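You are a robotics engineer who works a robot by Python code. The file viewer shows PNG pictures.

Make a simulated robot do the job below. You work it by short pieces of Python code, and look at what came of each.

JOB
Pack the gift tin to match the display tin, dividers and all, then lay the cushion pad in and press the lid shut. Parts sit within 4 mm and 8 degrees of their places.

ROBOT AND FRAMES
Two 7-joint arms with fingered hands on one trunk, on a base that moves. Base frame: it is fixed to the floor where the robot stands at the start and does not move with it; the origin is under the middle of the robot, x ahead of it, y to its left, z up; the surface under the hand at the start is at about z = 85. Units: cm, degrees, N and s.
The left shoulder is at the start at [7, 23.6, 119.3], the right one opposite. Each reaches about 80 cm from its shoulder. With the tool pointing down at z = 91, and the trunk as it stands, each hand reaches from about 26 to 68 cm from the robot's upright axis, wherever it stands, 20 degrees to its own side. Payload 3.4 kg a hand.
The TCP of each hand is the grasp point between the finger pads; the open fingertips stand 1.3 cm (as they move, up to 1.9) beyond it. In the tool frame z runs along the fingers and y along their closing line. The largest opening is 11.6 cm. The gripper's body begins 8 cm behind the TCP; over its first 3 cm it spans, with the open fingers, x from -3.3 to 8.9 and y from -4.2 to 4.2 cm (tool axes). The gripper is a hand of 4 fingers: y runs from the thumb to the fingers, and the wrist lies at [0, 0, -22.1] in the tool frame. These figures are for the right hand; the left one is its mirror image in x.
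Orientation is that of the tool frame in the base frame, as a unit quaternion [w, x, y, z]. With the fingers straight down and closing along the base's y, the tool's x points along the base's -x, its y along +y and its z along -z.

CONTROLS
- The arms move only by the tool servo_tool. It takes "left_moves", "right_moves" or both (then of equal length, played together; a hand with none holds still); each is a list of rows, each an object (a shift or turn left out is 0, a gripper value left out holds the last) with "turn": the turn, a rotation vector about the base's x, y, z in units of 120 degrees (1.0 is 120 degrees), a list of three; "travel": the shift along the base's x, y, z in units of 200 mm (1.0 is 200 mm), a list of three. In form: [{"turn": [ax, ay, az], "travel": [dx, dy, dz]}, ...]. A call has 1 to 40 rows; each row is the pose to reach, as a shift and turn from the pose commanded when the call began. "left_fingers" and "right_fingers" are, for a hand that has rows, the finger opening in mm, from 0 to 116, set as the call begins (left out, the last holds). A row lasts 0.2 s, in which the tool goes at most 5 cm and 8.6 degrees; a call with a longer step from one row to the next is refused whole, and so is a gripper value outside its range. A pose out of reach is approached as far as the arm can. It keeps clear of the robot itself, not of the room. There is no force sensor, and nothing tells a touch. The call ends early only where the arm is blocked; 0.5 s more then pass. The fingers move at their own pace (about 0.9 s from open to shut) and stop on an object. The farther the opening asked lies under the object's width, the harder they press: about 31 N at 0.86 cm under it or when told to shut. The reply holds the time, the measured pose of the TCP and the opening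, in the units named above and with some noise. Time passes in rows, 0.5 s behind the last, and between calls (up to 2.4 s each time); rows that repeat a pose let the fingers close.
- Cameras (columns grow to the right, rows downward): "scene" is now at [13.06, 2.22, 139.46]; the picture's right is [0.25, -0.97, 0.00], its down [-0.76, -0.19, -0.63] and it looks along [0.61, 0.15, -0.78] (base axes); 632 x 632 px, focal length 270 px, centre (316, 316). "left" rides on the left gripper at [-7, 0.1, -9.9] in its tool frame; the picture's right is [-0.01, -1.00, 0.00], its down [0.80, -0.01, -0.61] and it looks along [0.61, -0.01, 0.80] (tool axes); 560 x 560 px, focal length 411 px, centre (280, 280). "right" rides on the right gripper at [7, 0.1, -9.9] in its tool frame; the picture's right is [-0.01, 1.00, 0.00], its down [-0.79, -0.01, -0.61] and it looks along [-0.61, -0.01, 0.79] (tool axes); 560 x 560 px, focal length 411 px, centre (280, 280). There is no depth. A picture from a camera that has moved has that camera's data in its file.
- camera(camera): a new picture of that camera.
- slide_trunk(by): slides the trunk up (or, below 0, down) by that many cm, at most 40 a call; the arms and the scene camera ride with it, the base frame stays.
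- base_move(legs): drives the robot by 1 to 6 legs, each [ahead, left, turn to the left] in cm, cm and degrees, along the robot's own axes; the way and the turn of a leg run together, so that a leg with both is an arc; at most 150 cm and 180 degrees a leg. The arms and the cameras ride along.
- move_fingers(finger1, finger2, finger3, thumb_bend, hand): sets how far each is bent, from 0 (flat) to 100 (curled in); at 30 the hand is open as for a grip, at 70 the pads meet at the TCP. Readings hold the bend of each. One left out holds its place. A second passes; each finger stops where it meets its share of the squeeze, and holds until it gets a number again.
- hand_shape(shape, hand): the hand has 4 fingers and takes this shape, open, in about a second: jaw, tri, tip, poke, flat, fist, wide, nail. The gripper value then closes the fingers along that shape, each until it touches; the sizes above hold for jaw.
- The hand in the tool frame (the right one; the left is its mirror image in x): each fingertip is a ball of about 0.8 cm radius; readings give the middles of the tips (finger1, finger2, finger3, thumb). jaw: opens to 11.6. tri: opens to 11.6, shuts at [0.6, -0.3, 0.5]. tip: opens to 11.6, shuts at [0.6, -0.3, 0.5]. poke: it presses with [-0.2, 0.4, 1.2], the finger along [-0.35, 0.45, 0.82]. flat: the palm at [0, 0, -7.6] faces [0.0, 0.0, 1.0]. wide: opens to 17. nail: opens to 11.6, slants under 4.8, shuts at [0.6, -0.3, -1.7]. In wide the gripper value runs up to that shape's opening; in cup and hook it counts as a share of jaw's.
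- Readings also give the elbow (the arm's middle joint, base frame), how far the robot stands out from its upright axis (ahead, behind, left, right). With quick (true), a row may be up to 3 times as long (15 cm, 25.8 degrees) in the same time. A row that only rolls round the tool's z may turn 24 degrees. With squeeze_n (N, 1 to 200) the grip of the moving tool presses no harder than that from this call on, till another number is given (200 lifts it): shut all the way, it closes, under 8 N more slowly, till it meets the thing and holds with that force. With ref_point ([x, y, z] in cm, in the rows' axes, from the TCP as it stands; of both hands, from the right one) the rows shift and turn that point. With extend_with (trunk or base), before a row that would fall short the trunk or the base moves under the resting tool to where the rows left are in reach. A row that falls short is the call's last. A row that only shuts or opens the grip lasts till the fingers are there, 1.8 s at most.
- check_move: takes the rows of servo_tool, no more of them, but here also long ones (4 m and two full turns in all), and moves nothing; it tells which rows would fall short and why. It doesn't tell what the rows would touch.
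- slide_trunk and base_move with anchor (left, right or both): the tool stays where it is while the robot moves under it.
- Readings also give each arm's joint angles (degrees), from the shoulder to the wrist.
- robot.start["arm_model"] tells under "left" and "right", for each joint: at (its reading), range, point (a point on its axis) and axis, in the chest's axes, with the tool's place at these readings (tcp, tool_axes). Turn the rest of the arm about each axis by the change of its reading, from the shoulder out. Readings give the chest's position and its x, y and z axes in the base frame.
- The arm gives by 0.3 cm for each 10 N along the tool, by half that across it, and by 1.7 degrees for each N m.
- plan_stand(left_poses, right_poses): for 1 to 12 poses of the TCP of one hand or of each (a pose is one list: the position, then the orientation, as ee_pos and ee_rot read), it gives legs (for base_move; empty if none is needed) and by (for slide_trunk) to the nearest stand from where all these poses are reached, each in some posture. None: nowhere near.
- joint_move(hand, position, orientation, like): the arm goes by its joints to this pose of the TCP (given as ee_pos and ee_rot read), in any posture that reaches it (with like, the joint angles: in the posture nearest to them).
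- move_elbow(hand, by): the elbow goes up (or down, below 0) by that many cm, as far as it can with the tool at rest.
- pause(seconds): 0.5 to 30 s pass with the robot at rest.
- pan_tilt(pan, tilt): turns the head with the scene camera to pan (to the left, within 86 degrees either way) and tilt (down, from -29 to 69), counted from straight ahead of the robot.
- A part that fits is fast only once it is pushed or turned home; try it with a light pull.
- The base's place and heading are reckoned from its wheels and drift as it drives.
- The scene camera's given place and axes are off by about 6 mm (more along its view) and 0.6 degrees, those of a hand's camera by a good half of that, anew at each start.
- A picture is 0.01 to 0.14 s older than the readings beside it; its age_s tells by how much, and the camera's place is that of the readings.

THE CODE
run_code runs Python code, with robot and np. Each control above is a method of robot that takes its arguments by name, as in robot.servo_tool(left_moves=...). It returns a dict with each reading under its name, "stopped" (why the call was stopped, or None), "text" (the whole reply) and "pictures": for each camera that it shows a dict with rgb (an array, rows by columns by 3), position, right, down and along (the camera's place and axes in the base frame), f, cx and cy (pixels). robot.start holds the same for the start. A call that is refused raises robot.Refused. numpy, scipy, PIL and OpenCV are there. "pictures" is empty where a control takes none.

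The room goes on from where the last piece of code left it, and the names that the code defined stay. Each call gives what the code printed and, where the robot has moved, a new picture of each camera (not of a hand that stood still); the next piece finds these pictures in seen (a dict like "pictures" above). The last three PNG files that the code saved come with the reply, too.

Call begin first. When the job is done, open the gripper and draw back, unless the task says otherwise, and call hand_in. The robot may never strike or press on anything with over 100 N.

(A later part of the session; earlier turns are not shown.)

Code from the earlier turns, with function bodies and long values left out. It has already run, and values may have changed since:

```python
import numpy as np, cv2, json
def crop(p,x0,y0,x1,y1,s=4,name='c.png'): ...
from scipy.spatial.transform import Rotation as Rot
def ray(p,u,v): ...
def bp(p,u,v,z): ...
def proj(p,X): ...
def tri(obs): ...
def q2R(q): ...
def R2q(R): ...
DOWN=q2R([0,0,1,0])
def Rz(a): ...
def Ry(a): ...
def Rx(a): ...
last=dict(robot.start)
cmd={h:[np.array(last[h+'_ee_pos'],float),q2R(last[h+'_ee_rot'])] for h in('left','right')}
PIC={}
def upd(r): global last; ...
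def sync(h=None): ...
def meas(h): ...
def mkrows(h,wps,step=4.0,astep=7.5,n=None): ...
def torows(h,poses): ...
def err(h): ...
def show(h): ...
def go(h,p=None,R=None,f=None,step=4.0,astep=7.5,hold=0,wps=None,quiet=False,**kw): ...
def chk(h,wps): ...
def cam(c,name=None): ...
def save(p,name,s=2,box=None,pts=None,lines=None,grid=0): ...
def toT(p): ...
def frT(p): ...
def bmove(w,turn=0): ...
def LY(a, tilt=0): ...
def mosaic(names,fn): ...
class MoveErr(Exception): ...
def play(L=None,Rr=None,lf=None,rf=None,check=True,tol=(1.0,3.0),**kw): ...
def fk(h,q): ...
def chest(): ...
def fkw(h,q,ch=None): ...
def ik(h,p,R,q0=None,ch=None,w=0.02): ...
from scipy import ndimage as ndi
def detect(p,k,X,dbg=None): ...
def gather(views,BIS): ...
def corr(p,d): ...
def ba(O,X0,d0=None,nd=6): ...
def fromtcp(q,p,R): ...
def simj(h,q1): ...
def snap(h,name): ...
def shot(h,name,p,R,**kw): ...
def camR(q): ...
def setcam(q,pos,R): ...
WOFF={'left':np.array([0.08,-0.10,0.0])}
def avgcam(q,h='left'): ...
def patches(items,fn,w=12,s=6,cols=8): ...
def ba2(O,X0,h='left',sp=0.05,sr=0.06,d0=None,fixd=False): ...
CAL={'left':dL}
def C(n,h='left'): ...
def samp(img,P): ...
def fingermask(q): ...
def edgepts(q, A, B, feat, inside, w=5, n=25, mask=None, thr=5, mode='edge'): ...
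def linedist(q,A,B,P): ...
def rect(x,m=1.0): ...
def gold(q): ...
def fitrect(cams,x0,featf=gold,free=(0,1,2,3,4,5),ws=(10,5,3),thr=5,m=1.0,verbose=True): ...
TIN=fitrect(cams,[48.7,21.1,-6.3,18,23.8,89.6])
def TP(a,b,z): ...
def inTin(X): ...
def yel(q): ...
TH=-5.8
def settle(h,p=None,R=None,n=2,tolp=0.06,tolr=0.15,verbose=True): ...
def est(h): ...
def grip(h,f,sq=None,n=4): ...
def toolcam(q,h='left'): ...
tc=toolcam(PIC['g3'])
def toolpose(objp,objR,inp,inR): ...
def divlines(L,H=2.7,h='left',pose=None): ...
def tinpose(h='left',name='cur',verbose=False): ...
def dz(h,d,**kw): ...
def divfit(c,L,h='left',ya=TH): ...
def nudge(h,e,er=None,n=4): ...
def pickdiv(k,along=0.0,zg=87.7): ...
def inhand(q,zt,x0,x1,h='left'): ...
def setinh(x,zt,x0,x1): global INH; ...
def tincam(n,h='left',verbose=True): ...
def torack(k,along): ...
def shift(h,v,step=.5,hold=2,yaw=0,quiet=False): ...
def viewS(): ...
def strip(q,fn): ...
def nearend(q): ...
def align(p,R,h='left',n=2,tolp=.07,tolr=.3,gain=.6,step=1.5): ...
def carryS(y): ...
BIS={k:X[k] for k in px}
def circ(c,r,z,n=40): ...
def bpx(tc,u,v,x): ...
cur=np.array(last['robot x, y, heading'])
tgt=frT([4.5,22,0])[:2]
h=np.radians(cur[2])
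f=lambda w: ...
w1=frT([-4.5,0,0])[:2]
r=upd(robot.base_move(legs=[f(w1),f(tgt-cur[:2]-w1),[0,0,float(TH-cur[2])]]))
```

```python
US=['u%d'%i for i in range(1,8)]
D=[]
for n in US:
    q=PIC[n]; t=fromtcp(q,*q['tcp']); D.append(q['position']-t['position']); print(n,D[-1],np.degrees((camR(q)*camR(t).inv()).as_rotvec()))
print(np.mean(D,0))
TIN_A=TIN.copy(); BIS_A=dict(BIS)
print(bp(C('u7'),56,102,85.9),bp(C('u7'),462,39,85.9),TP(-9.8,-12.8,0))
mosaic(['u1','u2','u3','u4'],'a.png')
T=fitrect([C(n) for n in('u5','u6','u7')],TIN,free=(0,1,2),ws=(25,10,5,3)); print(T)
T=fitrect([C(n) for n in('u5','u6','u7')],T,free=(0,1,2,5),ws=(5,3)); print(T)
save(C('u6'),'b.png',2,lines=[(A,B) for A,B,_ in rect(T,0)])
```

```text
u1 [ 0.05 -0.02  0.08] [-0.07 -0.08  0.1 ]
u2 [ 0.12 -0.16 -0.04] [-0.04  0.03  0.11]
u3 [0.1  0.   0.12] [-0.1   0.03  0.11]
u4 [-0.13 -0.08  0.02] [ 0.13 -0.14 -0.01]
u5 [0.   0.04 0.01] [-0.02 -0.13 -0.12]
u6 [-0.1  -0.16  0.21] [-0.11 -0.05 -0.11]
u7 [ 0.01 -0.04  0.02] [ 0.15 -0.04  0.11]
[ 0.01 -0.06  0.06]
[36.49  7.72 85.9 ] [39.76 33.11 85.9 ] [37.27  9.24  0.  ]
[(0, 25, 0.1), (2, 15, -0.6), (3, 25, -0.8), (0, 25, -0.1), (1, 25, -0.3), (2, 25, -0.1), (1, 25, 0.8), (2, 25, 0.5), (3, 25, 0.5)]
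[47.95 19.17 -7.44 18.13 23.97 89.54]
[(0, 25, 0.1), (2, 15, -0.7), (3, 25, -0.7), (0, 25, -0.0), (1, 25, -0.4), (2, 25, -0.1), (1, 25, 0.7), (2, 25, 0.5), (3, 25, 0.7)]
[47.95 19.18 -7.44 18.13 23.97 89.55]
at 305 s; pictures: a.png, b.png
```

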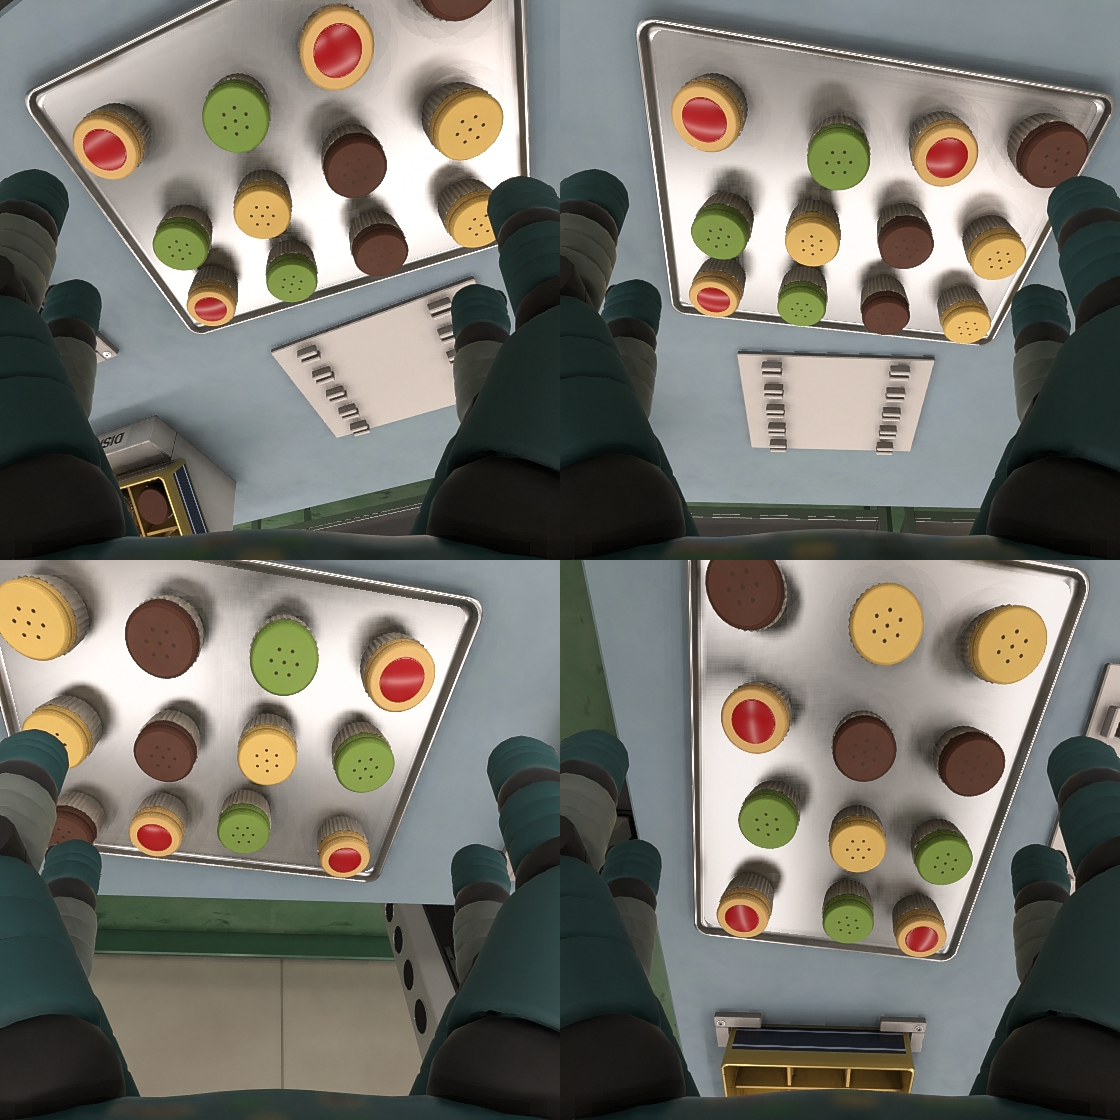

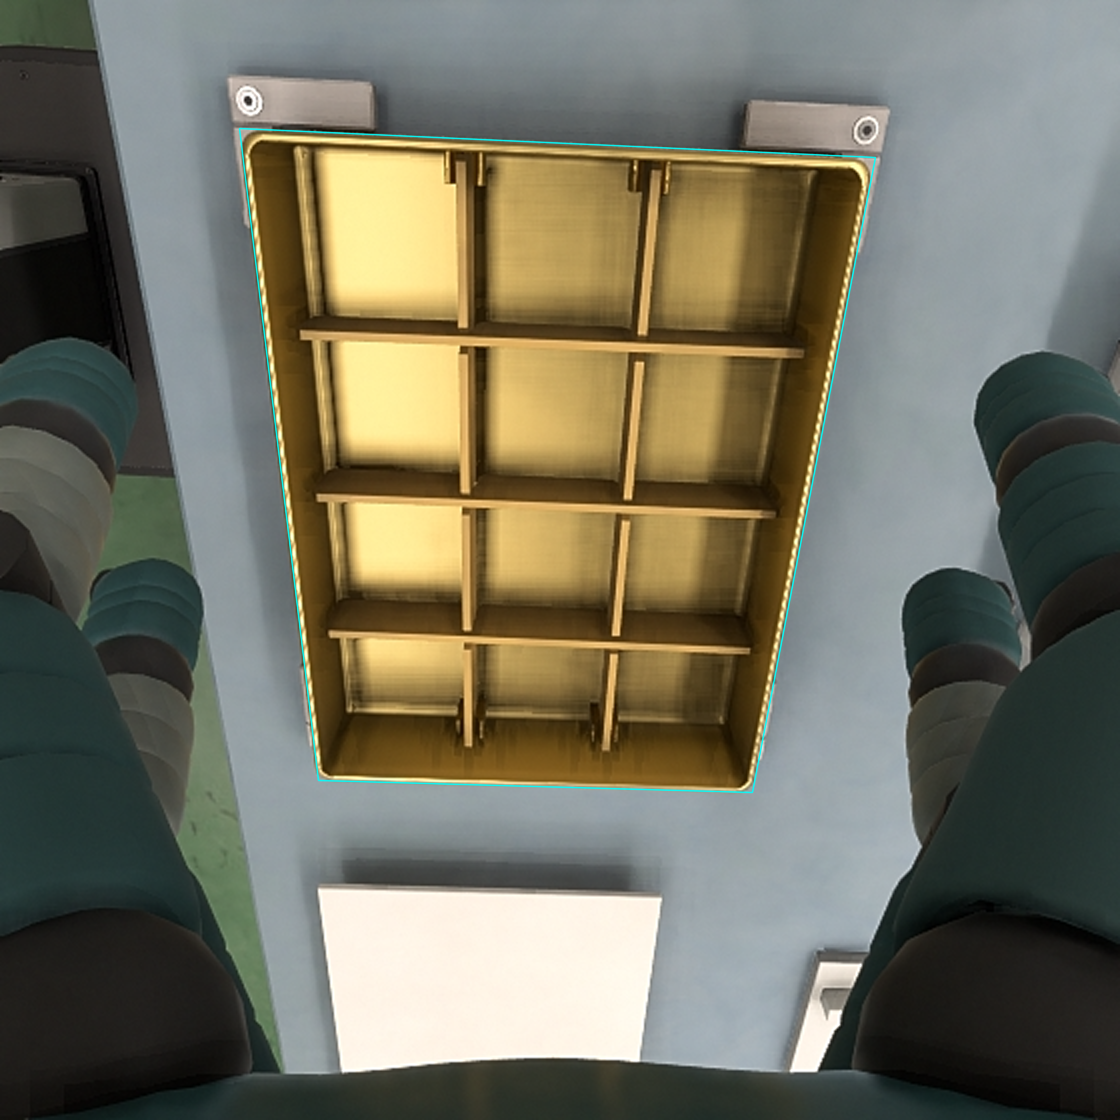

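```python
WOFF['left']=np.array([0.02,-0.07,0.03])
TIN=fitrect([C(n) for n in('u5','u6','u7')],T,free=(0,1,2),ws=(5,3)); TIN[5]=89.54; TH=float(TIN[2]); print(TIN)
def A2B(p): return np.r_[TIN[:2],0]+Rz(TIN[2]-TIN_A[2]).apply(np.array(p)-np.r_[TIN_A[:2],0])
BIS={k:A2B(v) for k,v in BIS_A.items()}
def detectc(q,k,Xk):
    return detect(q,k,Xk)
def dotang(p,X):
    g=p['rgb'].astype(float); g=g[...,0]+g[...,1]; an=np.radians(np.arange(0,360,2.)); 
    pr=np.mean([samp(g,proj(p,X+np.c_[r*np.cos(an),r*np.sin(an),0*an])) for r in(.68,.74,.8)],0)
    c=np.sum((pr.mean()-pr)*np.exp(6j*an))/pr.sum(); return np.degrees(np.angle(c))/6,abs(c)
OB={}
for k in BIS:
    ps=[];an=[]
    for n in US[:4]:
        q=C(n); d=detect(q,k,BIS[k])
        if d is not None:
            P_=bp(q,*d,BIS[k][2]); ps.append(P_-BIS[k])
            if k[0]!='R': an.append(round(dotang(q,P_)[0],1))
    OB[k]=(np.array(ps),an); print(k,BIS[k],np.mean(ps,0)[:2],np.std(ps,0)[:2],len(ps),an)
```

```text
[(0, 25, 0.2), (2, 15, -0.8), (3, 25, -0.6), (0, 25, 0.0), (1, 25, -0.6), (2, 25, -0.2), (1, 25, 0.5), (2, 25, 0.4), (3, 25, 0.8)]
[47.98 19.17 -7.45 18.13 23.97 89.54]
Y1 [63.95 65.26 88.79] [ 0.09 -0.05] [0.   0.03] 2 [np.float64(16.8), np.float64(16.7)]
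B1 [62.34 58.44 88.8 ] [ 0.06 -0.02] [0.03 0.03] 4 [np.float64(16.5), np.float64(16.4), np.float64(16.7), np.float64(16.6)]
G1 [60.72 51.63 88.81] [ 0.07 -0.02] [0.03 0.03] 4 [np.float64(16.8), np.float64(16.5), np.float64(16.8), np.float64(16.7)]
R1 [59.12 44.8  88.73] [ 0.11 -0.03] [0.04 0.02] 2 []
Y2 [57.14 66.87 88.78] [ 0.09 -0.02] [0.01 0.04] 3 [np.float64(16.6), np.float64(16.8), np.float64(16.7)]
B2 [55.52 60.06 88.79] [ 0.07 -0.04] [0.02 0.03] 4 [np.float64(16.9), np.float64(16.9), np.float64(16.9), np.float64(16.8)]
Y3 [54.67 53.28 88.8 ] [ 0.07 -0.02] [0.02 0.03] 4 [np.float64(-4.2), np.float64(-4.2), np.float64(-4.1), np.float64(-4.1)]
G2 [53.49 46.74 88.81] [ 0.06 -0.02] [0.02 0.03] 4 [np.float64(-26.2), np.float64(-26.2), np.float64(-26.2), np.float64(-26.3)]
B3 [49.73 69.3  88.77] [ 0.08 -0.02] [0. 0.] 1 [np.float64(4.5)]
R2 [49.06 62.45 88.73] [ 0.04 -0.03] [0.04 0.04] 4 []
G3 [48.71 55.72 88.8 ] [ 0.07 -0.04] [0.03 0.03] 4 [np.float64(26.4), np.float64(26.4), np.float64(26.3), np.float64(26.3)]
R3 [45.5  48.02 88.76] [ 0.13 -0.02] [0. 0.] 1 []
at 305 s; pictures: none, as the robot has not moved
```

```python
for k in BIS: BIS[k]=BIS[k]+[0.07,-0.025,0]; BIS[k][2]=88.8
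ANG={k:(float(np.mean(OB[k][1])) if OB[k][1] else None) for k in BIS}
YAW=[170+(-5.8-TH),-5.0]
def goy(p,yaw,tilt=0,via=(),h='left',**kw):
    """move with the yaw unwound continuously; via = list of positions"""
    P=[cmd[h][0]]+[np.array(v,float) for v in via]+[np.array(p,float)]
    seg=np.array([np.linalg.norm(b-a) for a,b in zip(P,P[1:])])+1e-6; cum=np.r_[0,np.cumsum(seg)]/seg.sum()
    y0,t0=YAW; n=max(1,int(np.ceil(abs(yaw-y0)/60))); ss=sorted(set(list(cum[1:])+list(np.arange(1,n+1)/n)))
    wps=[(np.array([np.interp(s,cum,[x[i] for x in P]) for i in range(3)]),LY(y0+(yaw-y0)*s,t0+(tilt-t0)*s)) for s in ss]
    r=go(h,wps=wps,**kw); YAW[:]=[yaw,tilt]; return r
def seebis(k,name='cur'):
    q=snap('left',name); qc=corr(avgcam(q),CAL['left']); d=detect(qc,k,BIS[k])
    return None if d is None else bp(qc,*d,BIS[k][2]-(0.05 if k[0]=='R' else 0))-BIS[k]
def pickalign(k,pf,R,zs,tol=.07):
    for z in zs:
        p=pf(z); go('left',p,R,step=1.2,hold=2,quiet=True)
        for i in range(3):
            o=seebis(k); pm,Rm=est('left')
            if o is None or np.abs(o[:2]).max()>.4: print('  no detection',o); o=np.zeros(3)
            o[2]=0; e=p+o*.7-pm; er=(R*Rm.inv()).as_rotvec()
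            print('  z',z,'seen',o[:2],'err',-e,-np.degrees(er))
            if i==2 or(np.linalg.norm(e[:2])<tol*1.5 and abs(e[2])<.12): break
            nudge('left',e*.65,er*.5,n=3)
def pick4(k,yaw):
    c=BIS[k]
    goy(np.r_[c[:2],96],yaw,0,f=38,step=3.5,hold=1)
    pickalign(k,lambda z:np.r_[c[:2],z],LY(yaw),[91.5,88.8]); snap('left','p1')
    grip('left',0,5,n=8); snap('left','p2')
pick4('G2',90+11.2); mosaic(['p1','p2'],'a.png')
```

```text
left t 308.3 pos [53.7  46.58 96.14] err [ 0.14 -0.13  0.14] [0.16 0.01 0.13] open 3.78 J [89.7, 74.3, -94.8, 112.5, -92.2, 85.2, 50.6]
  z 91.5 seen [-0.05 -0.04] err [0.05 0.   0.12] [0.04 0.03 0.1 ]
  z 91.5 seen [0.05 0.05] err [ 0.09 -0.04 -0.03] [0.09 0.   0.13]
  no detection None
  z 88.8 seen [0. 0.] err [-0.02 -0.1   0.03] [0.14 0.01 0.15]
open 2.26 tips [[-1.85, 1.82, 0.49], [1.89, 1.76, 0.47], [1.82, -1.85, 0.43], [-1.86, -1.83, 0.4]] err [-0.07 -0.04  0.04] [0.16 0.01 0.13]
at 314 s; pictures: scene, left, a.png
```

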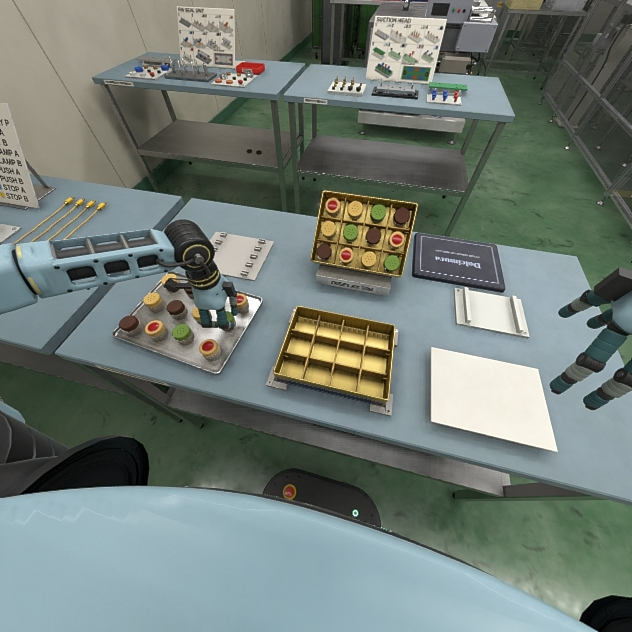

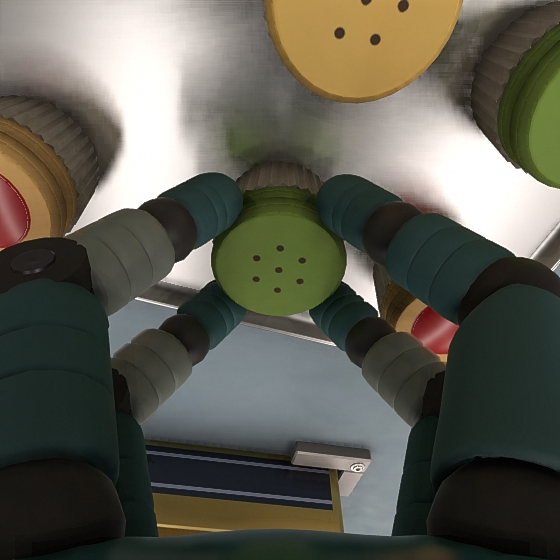

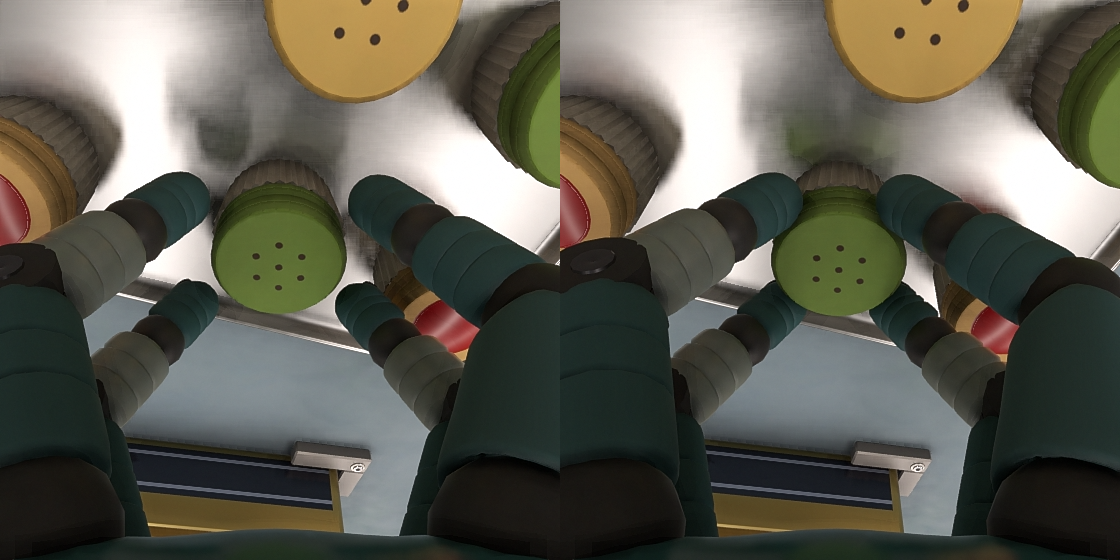

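```python
def detect(p,k,X,nrm=None):
    """centre of a biscuit top; works on a rectified patch"""
    zc=(X-p['position'])@p['along']
    if zc<3: return None
    e1,e2=(np.array([1.,0,0]),np.array([0,1.,0])) if nrm is None else nrm
    s=0.025; g=np.arange(-1.9,1.901,s); A,B=np.meshgrid(g,g); W=X+A[...,None]*e1+B[...,None]*e2
    UV=proj(p,W.reshape(-1,3)).reshape(A.shape+(2,))
    uc=proj(p,X)
    if not(20<uc[0]<540 and 20<uc[1]<520): return None
    im=np.stack([samp(p['rgb'][...,i].astype(float),UV) for i in range(3)],-1)
    if k[0]=='R':
        m=(im[...,0]>1.75*im[...,1])&(im[...,2]>0.7*im[...,1]); lab,n=ndi.label(m)
        if n==0: return None
        m=lab==1+np.argmax(ndi.sum(m,lab,range(1,n+1))); hull=cv2.convexHull(np.argwhere(m)[:,::-1].astype(np.int32)); M=cv2.moments(hull)
        r=np.sqrt(M['m00']/np.pi)*s
        if not 1.1<r<1.45: return None
        e=cv2.fitEllipse(hull)
        if abs(e[1][0]/e[1][1]-1)>.08: return None
        c=np.array([M['m10'],M['m01']])/M['m00']*s-1.9; detect.ang=None
    else:
        G=np.log(im[...,0]+im[...,1]+5); d=ndi.gaussian_filter(G,9)-ndi.gaussian_filter(G,2.2); d=np.clip(d,0,np.percentile(d[(A**2+B**2)<1.5],98))
        best=None
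        for a in np.arange(0,60,2.):
            sc=d.copy()
            for j in range(6):
                t=np.radians(a+60*j); sc=sc+ndi.shift(d,(-.74*np.sin(t)/s,-.74*np.cos(t)/s),order=1)
            sc=ndi.gaussian_filter(sc,1.5); sc[(A**2+B**2)>.7**2]=0; i=np.unravel_index(np.argmax(sc),sc.shape)
            if best is None or sc[i]>best[0]: best=(sc[i],i,a)
        c=np.array([A[best[1]],B[best[1]]]); detect.ang=best[2]; detect.sc=best[0]/d[(A**2+B**2)<1.5].max()/7
        if detect.sc<.55: return None
    return proj(p,X+c[0]*e1+c[1]*e2)
def bisinhand(k,c0,Rb=Rot.identity(),name='cur'):
    q=snap('left',name); tc=toolcam(q); e1,e2,n=Rb.apply(np.eye(3)); c0=np.array(c0,float)+n*(0.05 if k[0]=='R' else 0)
    d=detect(tc,k,c0,(e1,e2))
    if d is None: return None
    r=ray(tc,*d); t=(c0-tc['position'])@n/(r@n); return tc['position']+t*r-n*(0.05 if k[0]=='R' else 0)
for n in('p1','p2'):
    t_=toolcam(PIC[n]); d=detect(t_,'G2',np.array([0,0,0.])); print(d,bp(t_,*d,0.03),detect.ang,detect.sc)
dz('left',1.5,step=.6,quiet=True); dz('left',4.5,step=2,hold=1)
print(bisinhand('G2',[0,0,0.03]),last['left_fingertips'])
CELL={(i,j):(5.95*(1-i),8.925-5.95*j) for i in range(3) for j in range(4)}
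x,y=CELL[1,1]
goy(TP(x,y,94.5),90,0,step=3,hold=2)
print(bisinhand('G2',[0,0,0.03]),detect.ang)
```

```text
[278.45 267.51] [-0.03 -0.03  0.03] 0.0 0.9379515540722956
[278.41 270.3 ] [ 0.07 -0.03  0.03] 2.0 0.9358552753277836
left t 316.1 pos [53.49 46.76 94.75] err [-0.07  0.05 -0.05] [0.   0.   0.13] open 2.26 J [85.9, 74.6, -94.0, 112.5, -94.2, 83.0, 50.5]
[ 0.07 -0.05  0.03] [[-1.85, 1.82, 0.49], [1.89, 1.76, 0.47], [1.82, -1.85, 0.43], [-1.86, -1.83, 0.4]]
left t 319.2 pos [48.44 22.11 94.36] err [ 0.07 -0.01 -0.14] [-0.16  0.01  0.15] open 2.26 J [84.0, 33.9, -93.7, 109.8, -97.1, 84.9, 77.6]
[ 0.05 -0.05  0.03] 2.0
at 319 s; pictures: scene, left
```

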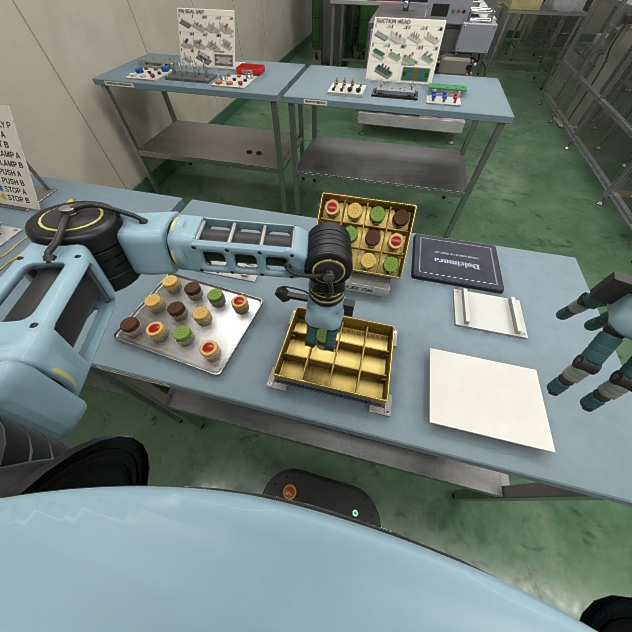

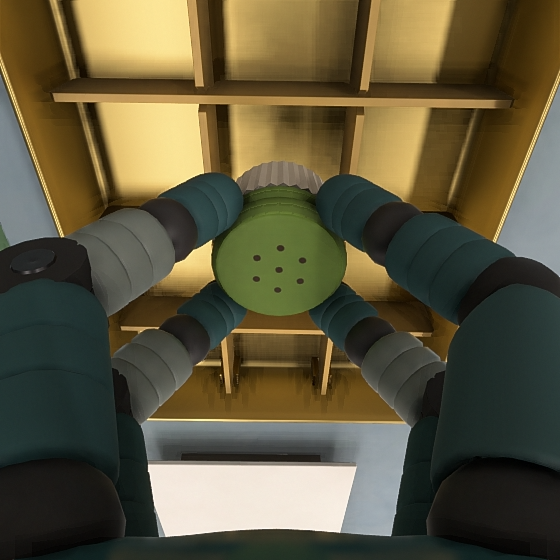

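```python
def servo(p,R,tol=.09,n=2,step=1.2,tag=''):
    go('left',p,R,step=step,hold=2,quiet=True)
    for i in range(n+1):
        pm,Rm=est('left'); e=p-pm; er=(R*Rm.inv()).as_rotvec()
        if i==n or(np.linalg.norm(e[:2])<tol and abs(e[2])<.12): break
        nudge('left',e*.6,er*.5,n=3)
    print('  ',tag,'z',round(p[2],2),'tries',i,'err',-e,-np.degrees(er))
def gridlines(): return [(TP(x,-11.4,87.85),TP(x,11.4,87.85)) for x in(-2.98,2.98)]+[(TP(-8.5,y,87.85),TP(8.5,y,87.85)) for y in(-5.95,0,5.95)]+[(A,B) for A,B,_ in rect(TIN,0)]
def lower4(k,cell,yaw,off=(0,0),zf=88.72):
    x,y=CELL[cell]; R=LY(yaw); o=bisinhand(k,[0,0,.03]); print('  in hand',o)
    if o is None or np.abs(o[:2]).max()>.3: raise MoveErr('in hand')
    o[2]=0; f=lambda z:TP(x+off[0],y+off[1],z)-R.apply(o)
    servo(f(92.5),R); servo(f(90.4),R,step=.8); snap('left','d1')
    go('left',f(zf),R,step=.4,hold=2); print('  in hand',bisinhand(k,[0,0,.03],name='d2'),last['left_fingertips'])
def release4():
    f=(np.mean(np.abs(np.array(last['left_fingertips'])[:,1]))*2-1.6+.55)*10
    grip('left',float(f),n=5); snap('left','d3')
    dz('left',1.2,step=.4,quiet=True); dz('left',5,step=2,hold=1,quiet=True); snap('left','d4')
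lower4('G2',(1,1),90)
save(C('d1'),'a.png',2,lines=gridlines()); save(C('d2'),'b.png',2,lines=gridlines())
```

```text
in hand [ 0.05 -0.05  0.03]
    z 92.5 tries 1 err [ 0.03  0.03 -0.09] [-0.04  0.19 -0.28]
    z 90.4 tries 2 err [-0.07 -0.02  0.02] [ 0.1  -0.25  0.14]
left t 324.9 pos [48.26 22.22 88.72] err [-0.06  0.05  0.  ] [ 0.14 -0.33  0.07] open 2.16 J [78.6, 32.7, -97.8, 106.8, -103.8, 79.6, 77.3]
  in hand [ 0.05 -0.05  0.03] [[-1.9, 1.72, 0.41], [1.87, 1.69, 0.31], [1.82, -1.85, 0.43], [-1.86, -1.83, 0.37]]
at 325 s; pictures: scene, left, a.png, b.png
```

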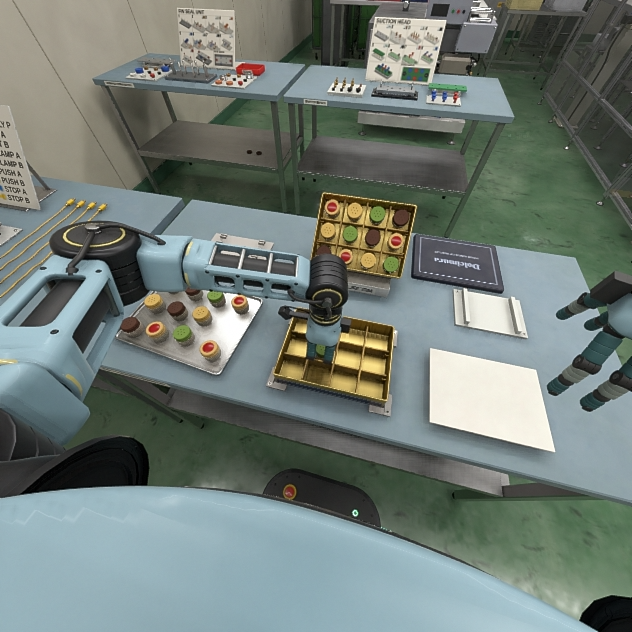

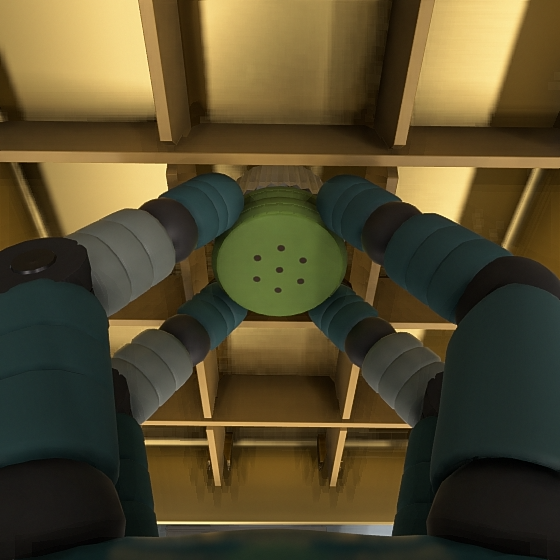

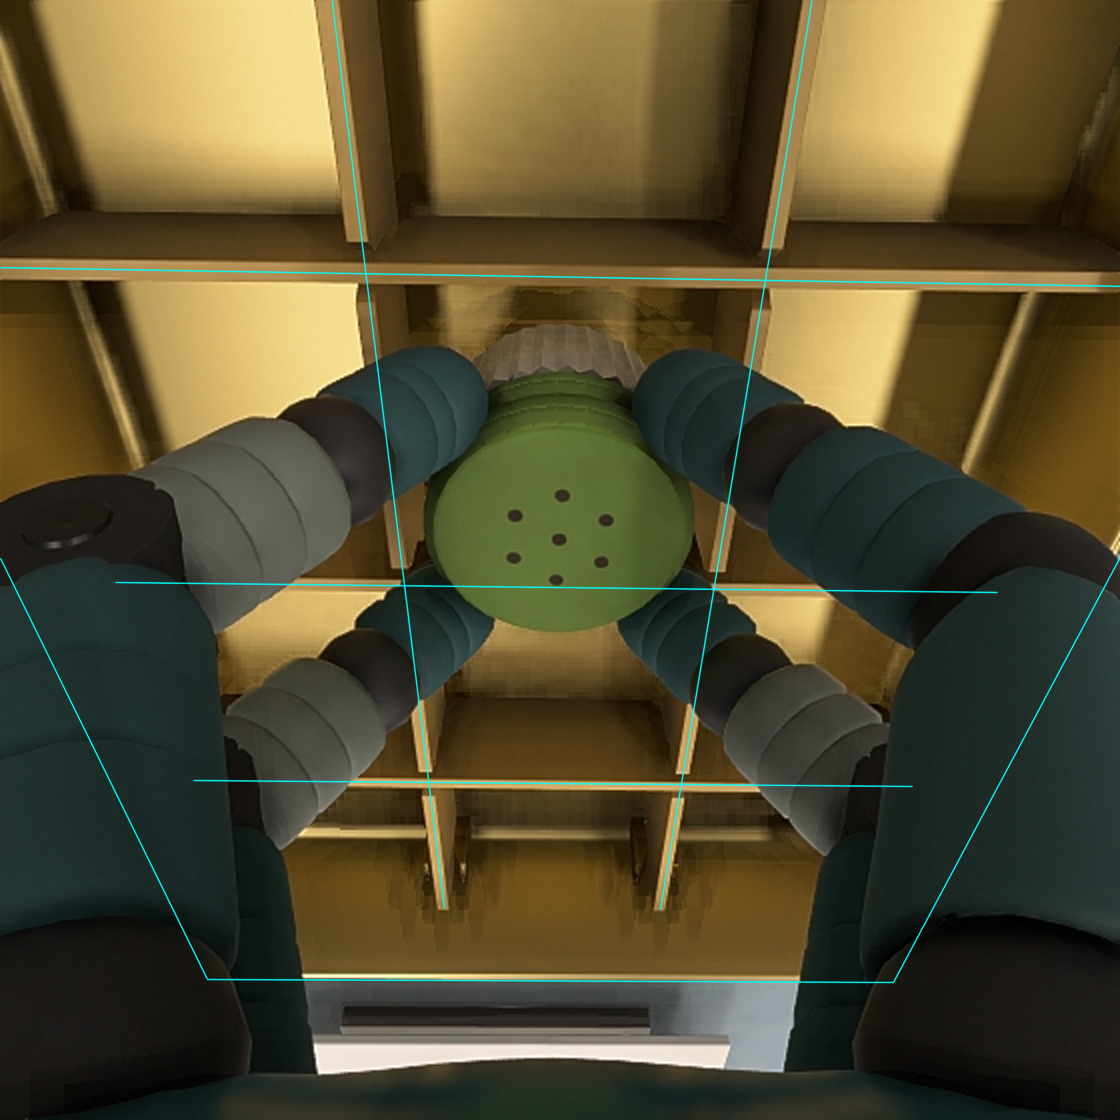

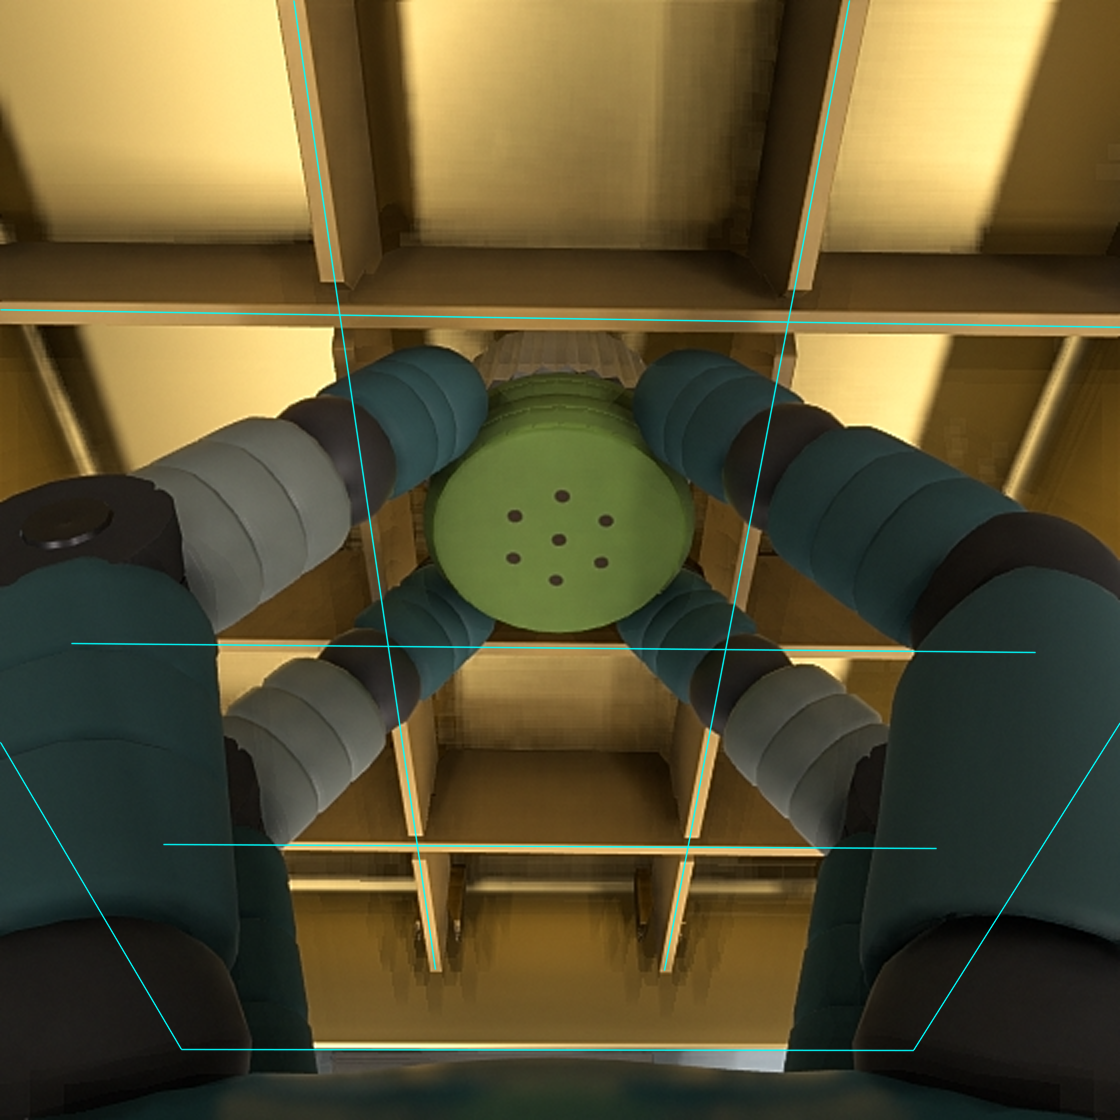

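```python
def release4(extra=.45):
    grip('left',float((last['left_opening']+extra)*10),n=5); snap('left','d3')
    dz('left',1.2,step=.4,quiet=True); dz('left',5,step=2,hold=1,quiet=True); grip('left',60,n=3); snap('left','d4')
def placed(k,cell,n='d4',z=88.75):
    q=C(n); x,y=CELL[cell]; c=TP(x,y,z-(0.05 if k[0]=='R' else 0)); d=detect(q,k,c)
    if d is None: return None
    return inTin(bp(q,*d,c[2]))[:2]-[x,y],(None if detect.ang is None else (detect.ang-TH-30+30)%60-30)
release4()
for n in('d2','d3','d4'): print(placed('G2',(1,1),n))
mosaic(['d3','d4'],'a.png')
```

```text
open 2.56 tips [[-1.9, 2.0, 0.46], [1.87, 2.02, 0.35], [1.96, -1.98, 0.41], [-1.89, -2.02, 0.34]] err [-0.06  0.05  0.  ] [ 0.14 -0.33  0.07]
open 5.93 tips [[-1.91, 3.76, 0.5], [1.89, 3.71, 0.36], [1.88, -3.67, 0.45], [-1.86, -3.8, 0.43]] err [ 0.17  0.07 -0.05] [-0.15  0.17 -0.42]
(array([-0.02, -0.  ]), np.float64(-2.5536618356537204))
(array([-0.02, -0.  ]), np.float64(-2.5536618356537204))
(array([0.  , 0.38]), np.float64(-2.5536618356537204))
at 330 s; pictures: scene, left, a.png
```

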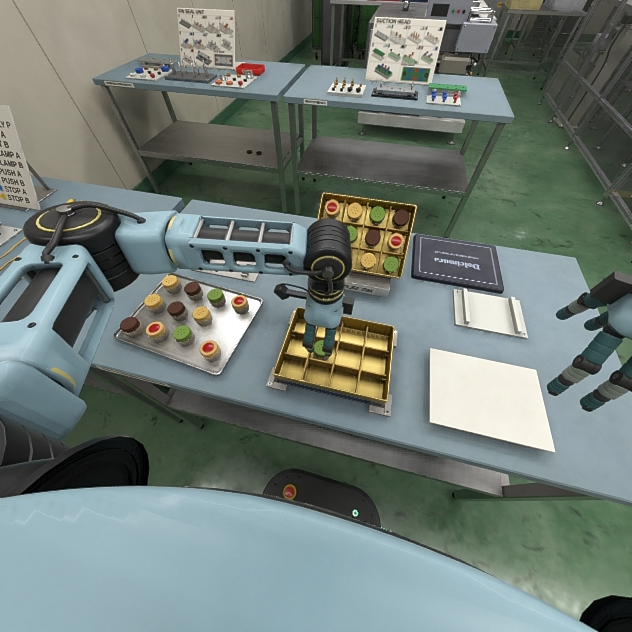

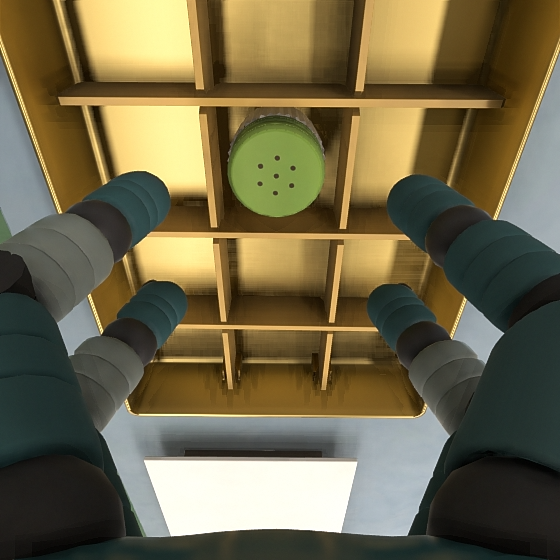

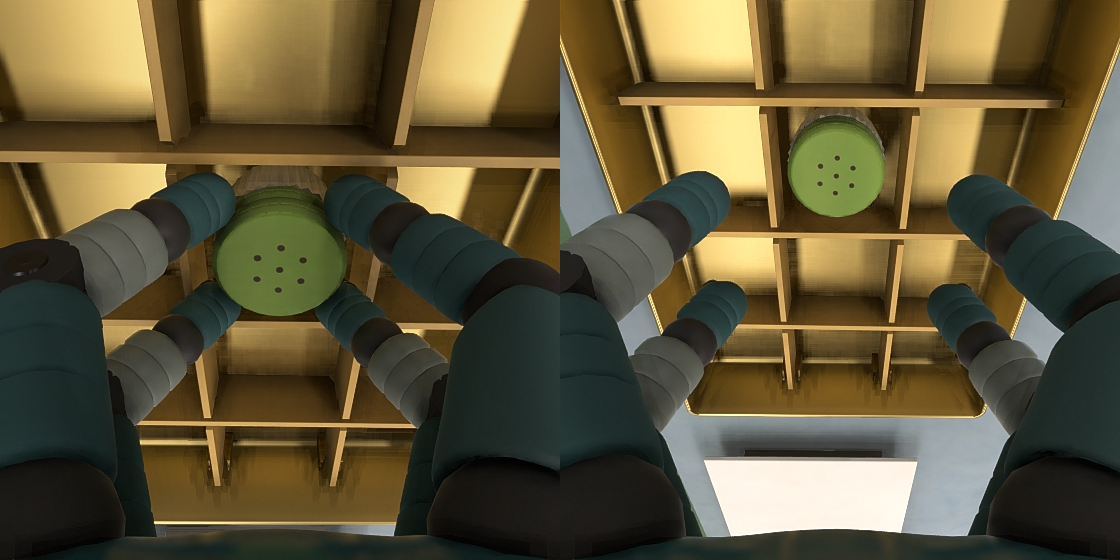

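```python
def survey(names,items,z0=88.75):
    out={}
    for k,cell in items:
        x,y=CELL[cell]; obs=[]; an=[]
        for n in names:
            q=C(n) if isinstance(n,str) else n; c=TP(x,y,z0); d=detect(q,k,c)
            if d is not None:
                obs.append((q,*d))
                if detect.ang is not None: an.append((detect.ang-TH)%60-30)
        if len(obs)>1:
            Xk,r=tri(obs); v=inTin(Xk)-[x,y,0]; out[k]=v; print(k,cell,'off',v,'n',len(obs),'res',np.abs(r).max(),'dots',np.round(np.mean(an),0) if an else None)
        else: print(k,cell,'seen',len(obs))
    return out
goy(TP(0,-3,99),0,-10,f=100,hold=3); snap('left','v1')
goy(TP(0,-3,99),-80,-10,hold=3); snap('left','v2')
survey(['d4','v1','v2'],[('G2',(1,1))])
save(C('v1'),'a.png',3,(60,60,400,400),lines=gridlines(),pts=[TP(0,2.975,88.75)]); save(C('v2'),'b.png',3,(100,100,440,440),lines=gridlines(),pts=[TP(0,2.975,88.75)])
```

```text
left t 333.1 pos [47.6  16.15 99.06] err [ 0.01 -0.04  0.06] [ 0.32 -0.14 -0.24] open 9.86 J [91.2, 23.4, -93.4, 111.1, -100.2, 86.8, -1.0]
left t 336.2 pos [47.63 16.04 98.94] err [ 0.04 -0.15 -0.06] [-0.15  0.13 -0.12] open 9.86 J [88.7, 30.1, -91.1, 109.4, -91.6, 78.5, -89.8]
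G2 (1, 1) off [ 0.    0.41 88.79] n 3 res 0.6 dots -3.0
at 336 s; pictures: scene, left, a.png, b.png
```

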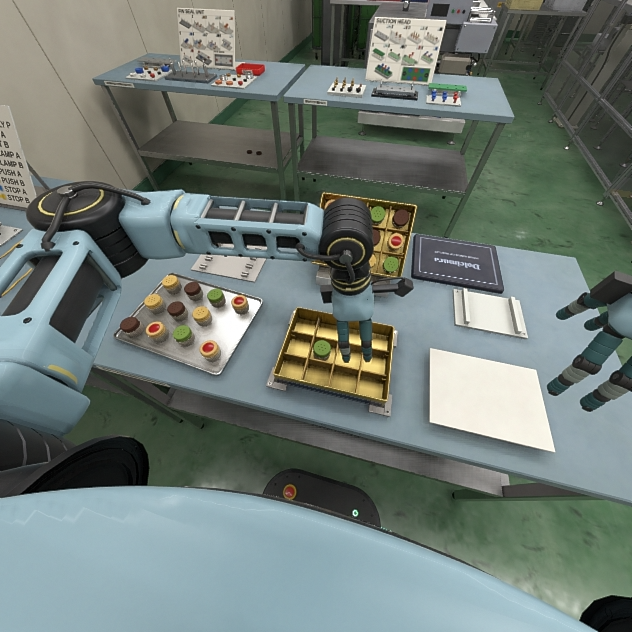

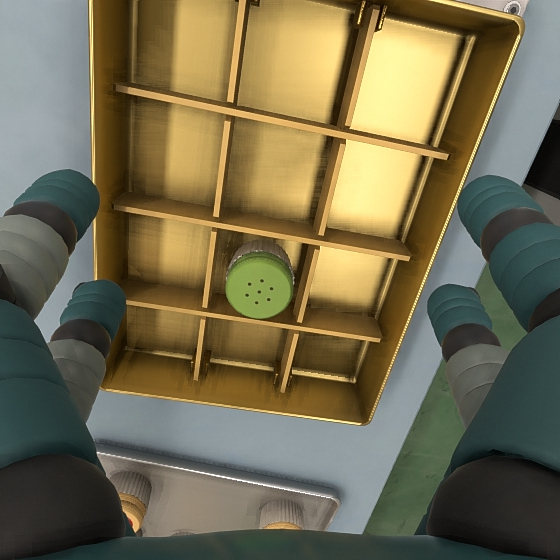

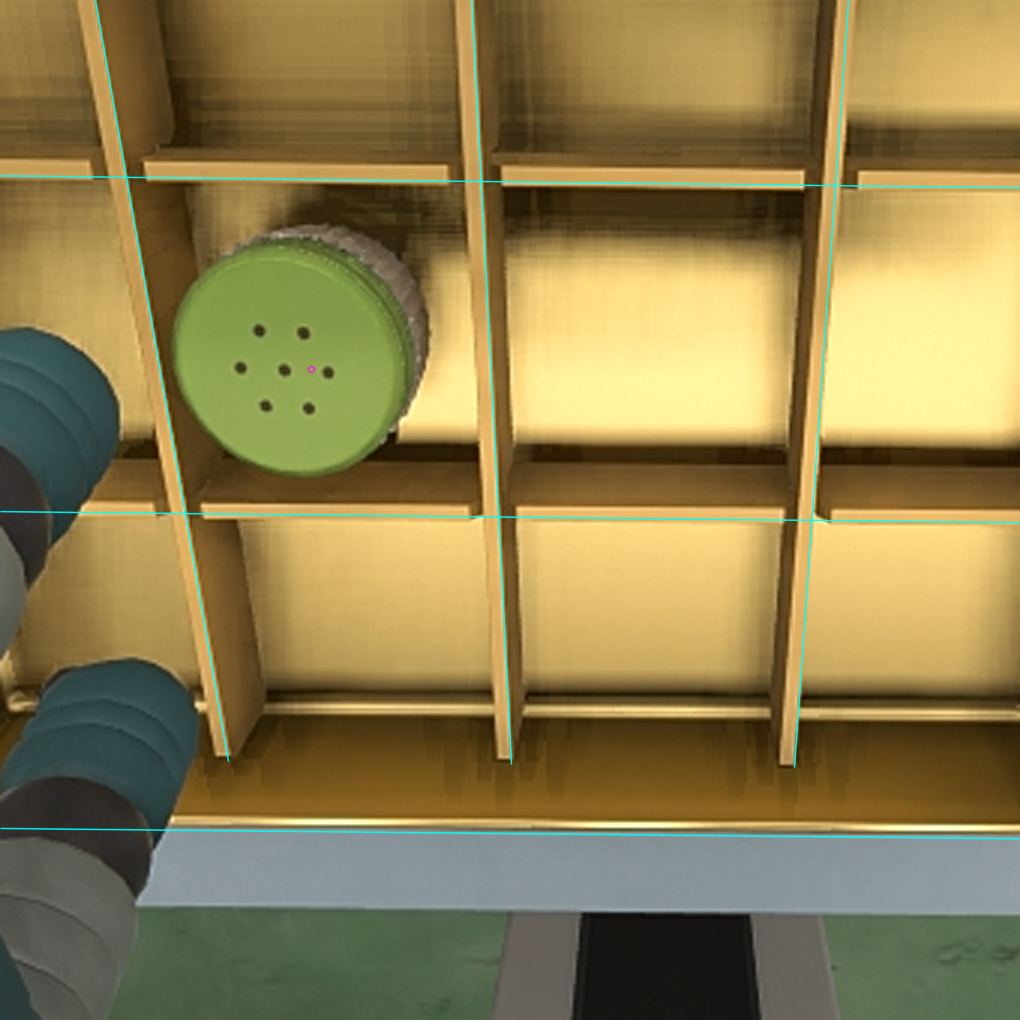

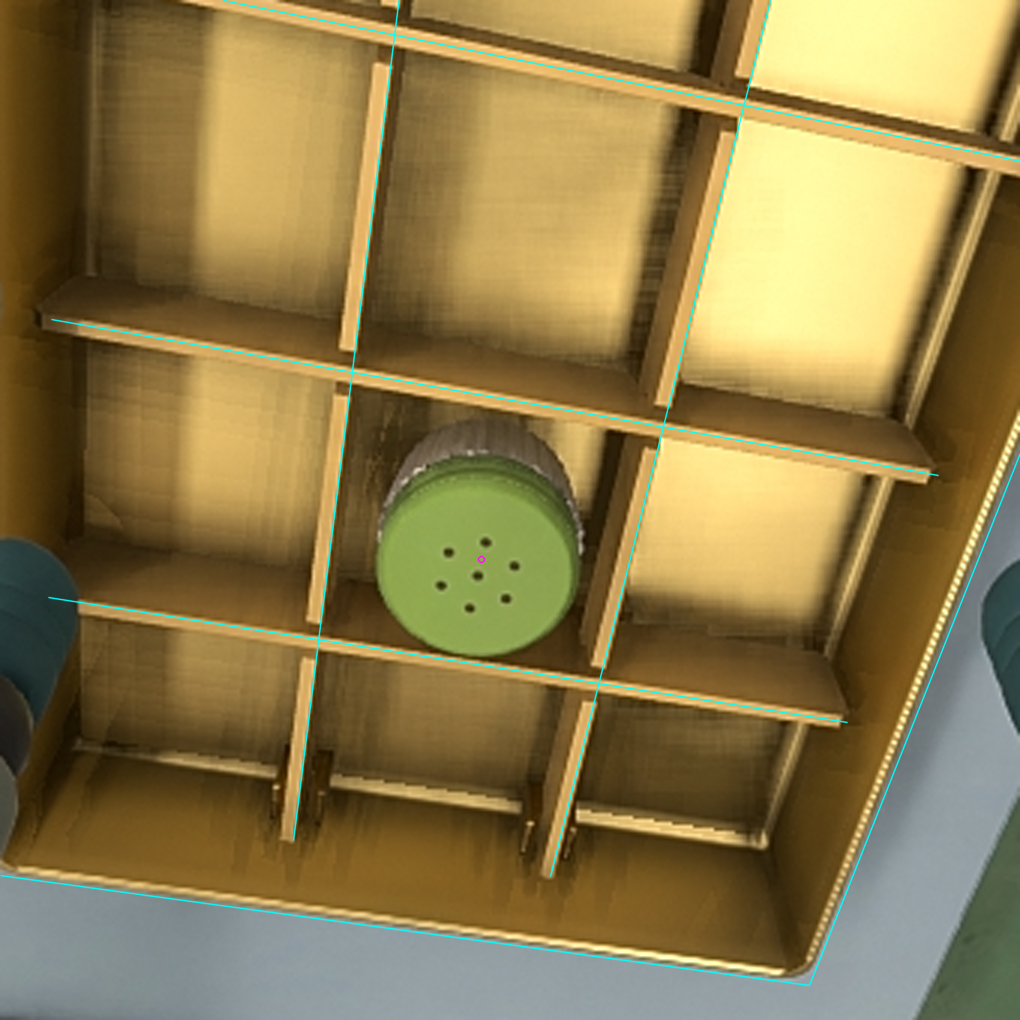

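```python
BIS['G2']=TP(0,2.975+.40,88.79)
goy(TP(0,3.3,95),90,0,f=30,hold=1)
f=lambda z:TP(0,2.975+.33,z)-LY(90).apply([0.06,-0.04,0])
servo(f(91),LY(90)); servo(f(89.7),LY(90),tol=.07,step=.6); print(seebis('G2'))
go('left',f(88.88),LY(90),step=.3,hold=2); snap('left','p1'); print(last['left_fingertips'])
grip('left',0,4,n=8); snap('left','p2')
dz('left',0.8,step=.3,hold=2); print(bisinhand('G2',[0,0,.08],name='p3'))
mosaic(['p1','p2'],'a.png')
```

```text
left t 342.0 pos [48.46 22.42 95.  ] err [ 0.05 -0.02  0.  ] [ 0.17  0.15 -0.17] open 3.0 J [85.9, 34.5, -94.3, 110.1, -95.4, 85.0, 76.9]
    z 91.0 tries 1 err [ 0.02 -0.08  0.02] [-0.33 -0.3  -0.09]
    z 89.7 tries 1 err [ 0.02  0.03 -0.02] [-0.27 -0.27 -0.12]
[-0.1 -0.   0. ]
left t 346.8 pos [48.31 22.63 88.9 ] err [-0.07  0.12  0.02] [-0.26 -0.23 -0.1 ] open 3.0 J [79.9, 33.6, -98.6, 107.6, -102.9, 78.8, 76.8]
[[-1.93, 2.27, 0.43], [1.89, 2.33, 0.52], [1.88, -2.35, 0.55], [-1.9, -2.27, 0.5]]
open 2.2 tips [[-1.9, 1.85, 0.36], [1.93, 1.84, 0.51], [1.91, -1.81, 0.39], [-1.85, -1.73, 0.49]] err [-0.06  0.13 -0.01] [-0.26 -0.23 -0.1 ]
left t 349.7 pos [48.3  22.59 89.53] err [-0.08  0.08 -0.15] [-0.26 -0.23 -0.1 ] open 2.2 J [80.5, 33.9, -98.1, 108.3, -102.2, 79.5, 76.9]
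[-0.   -0.03  0.08]
at 350 s; pictures: scene, left, a.png
```

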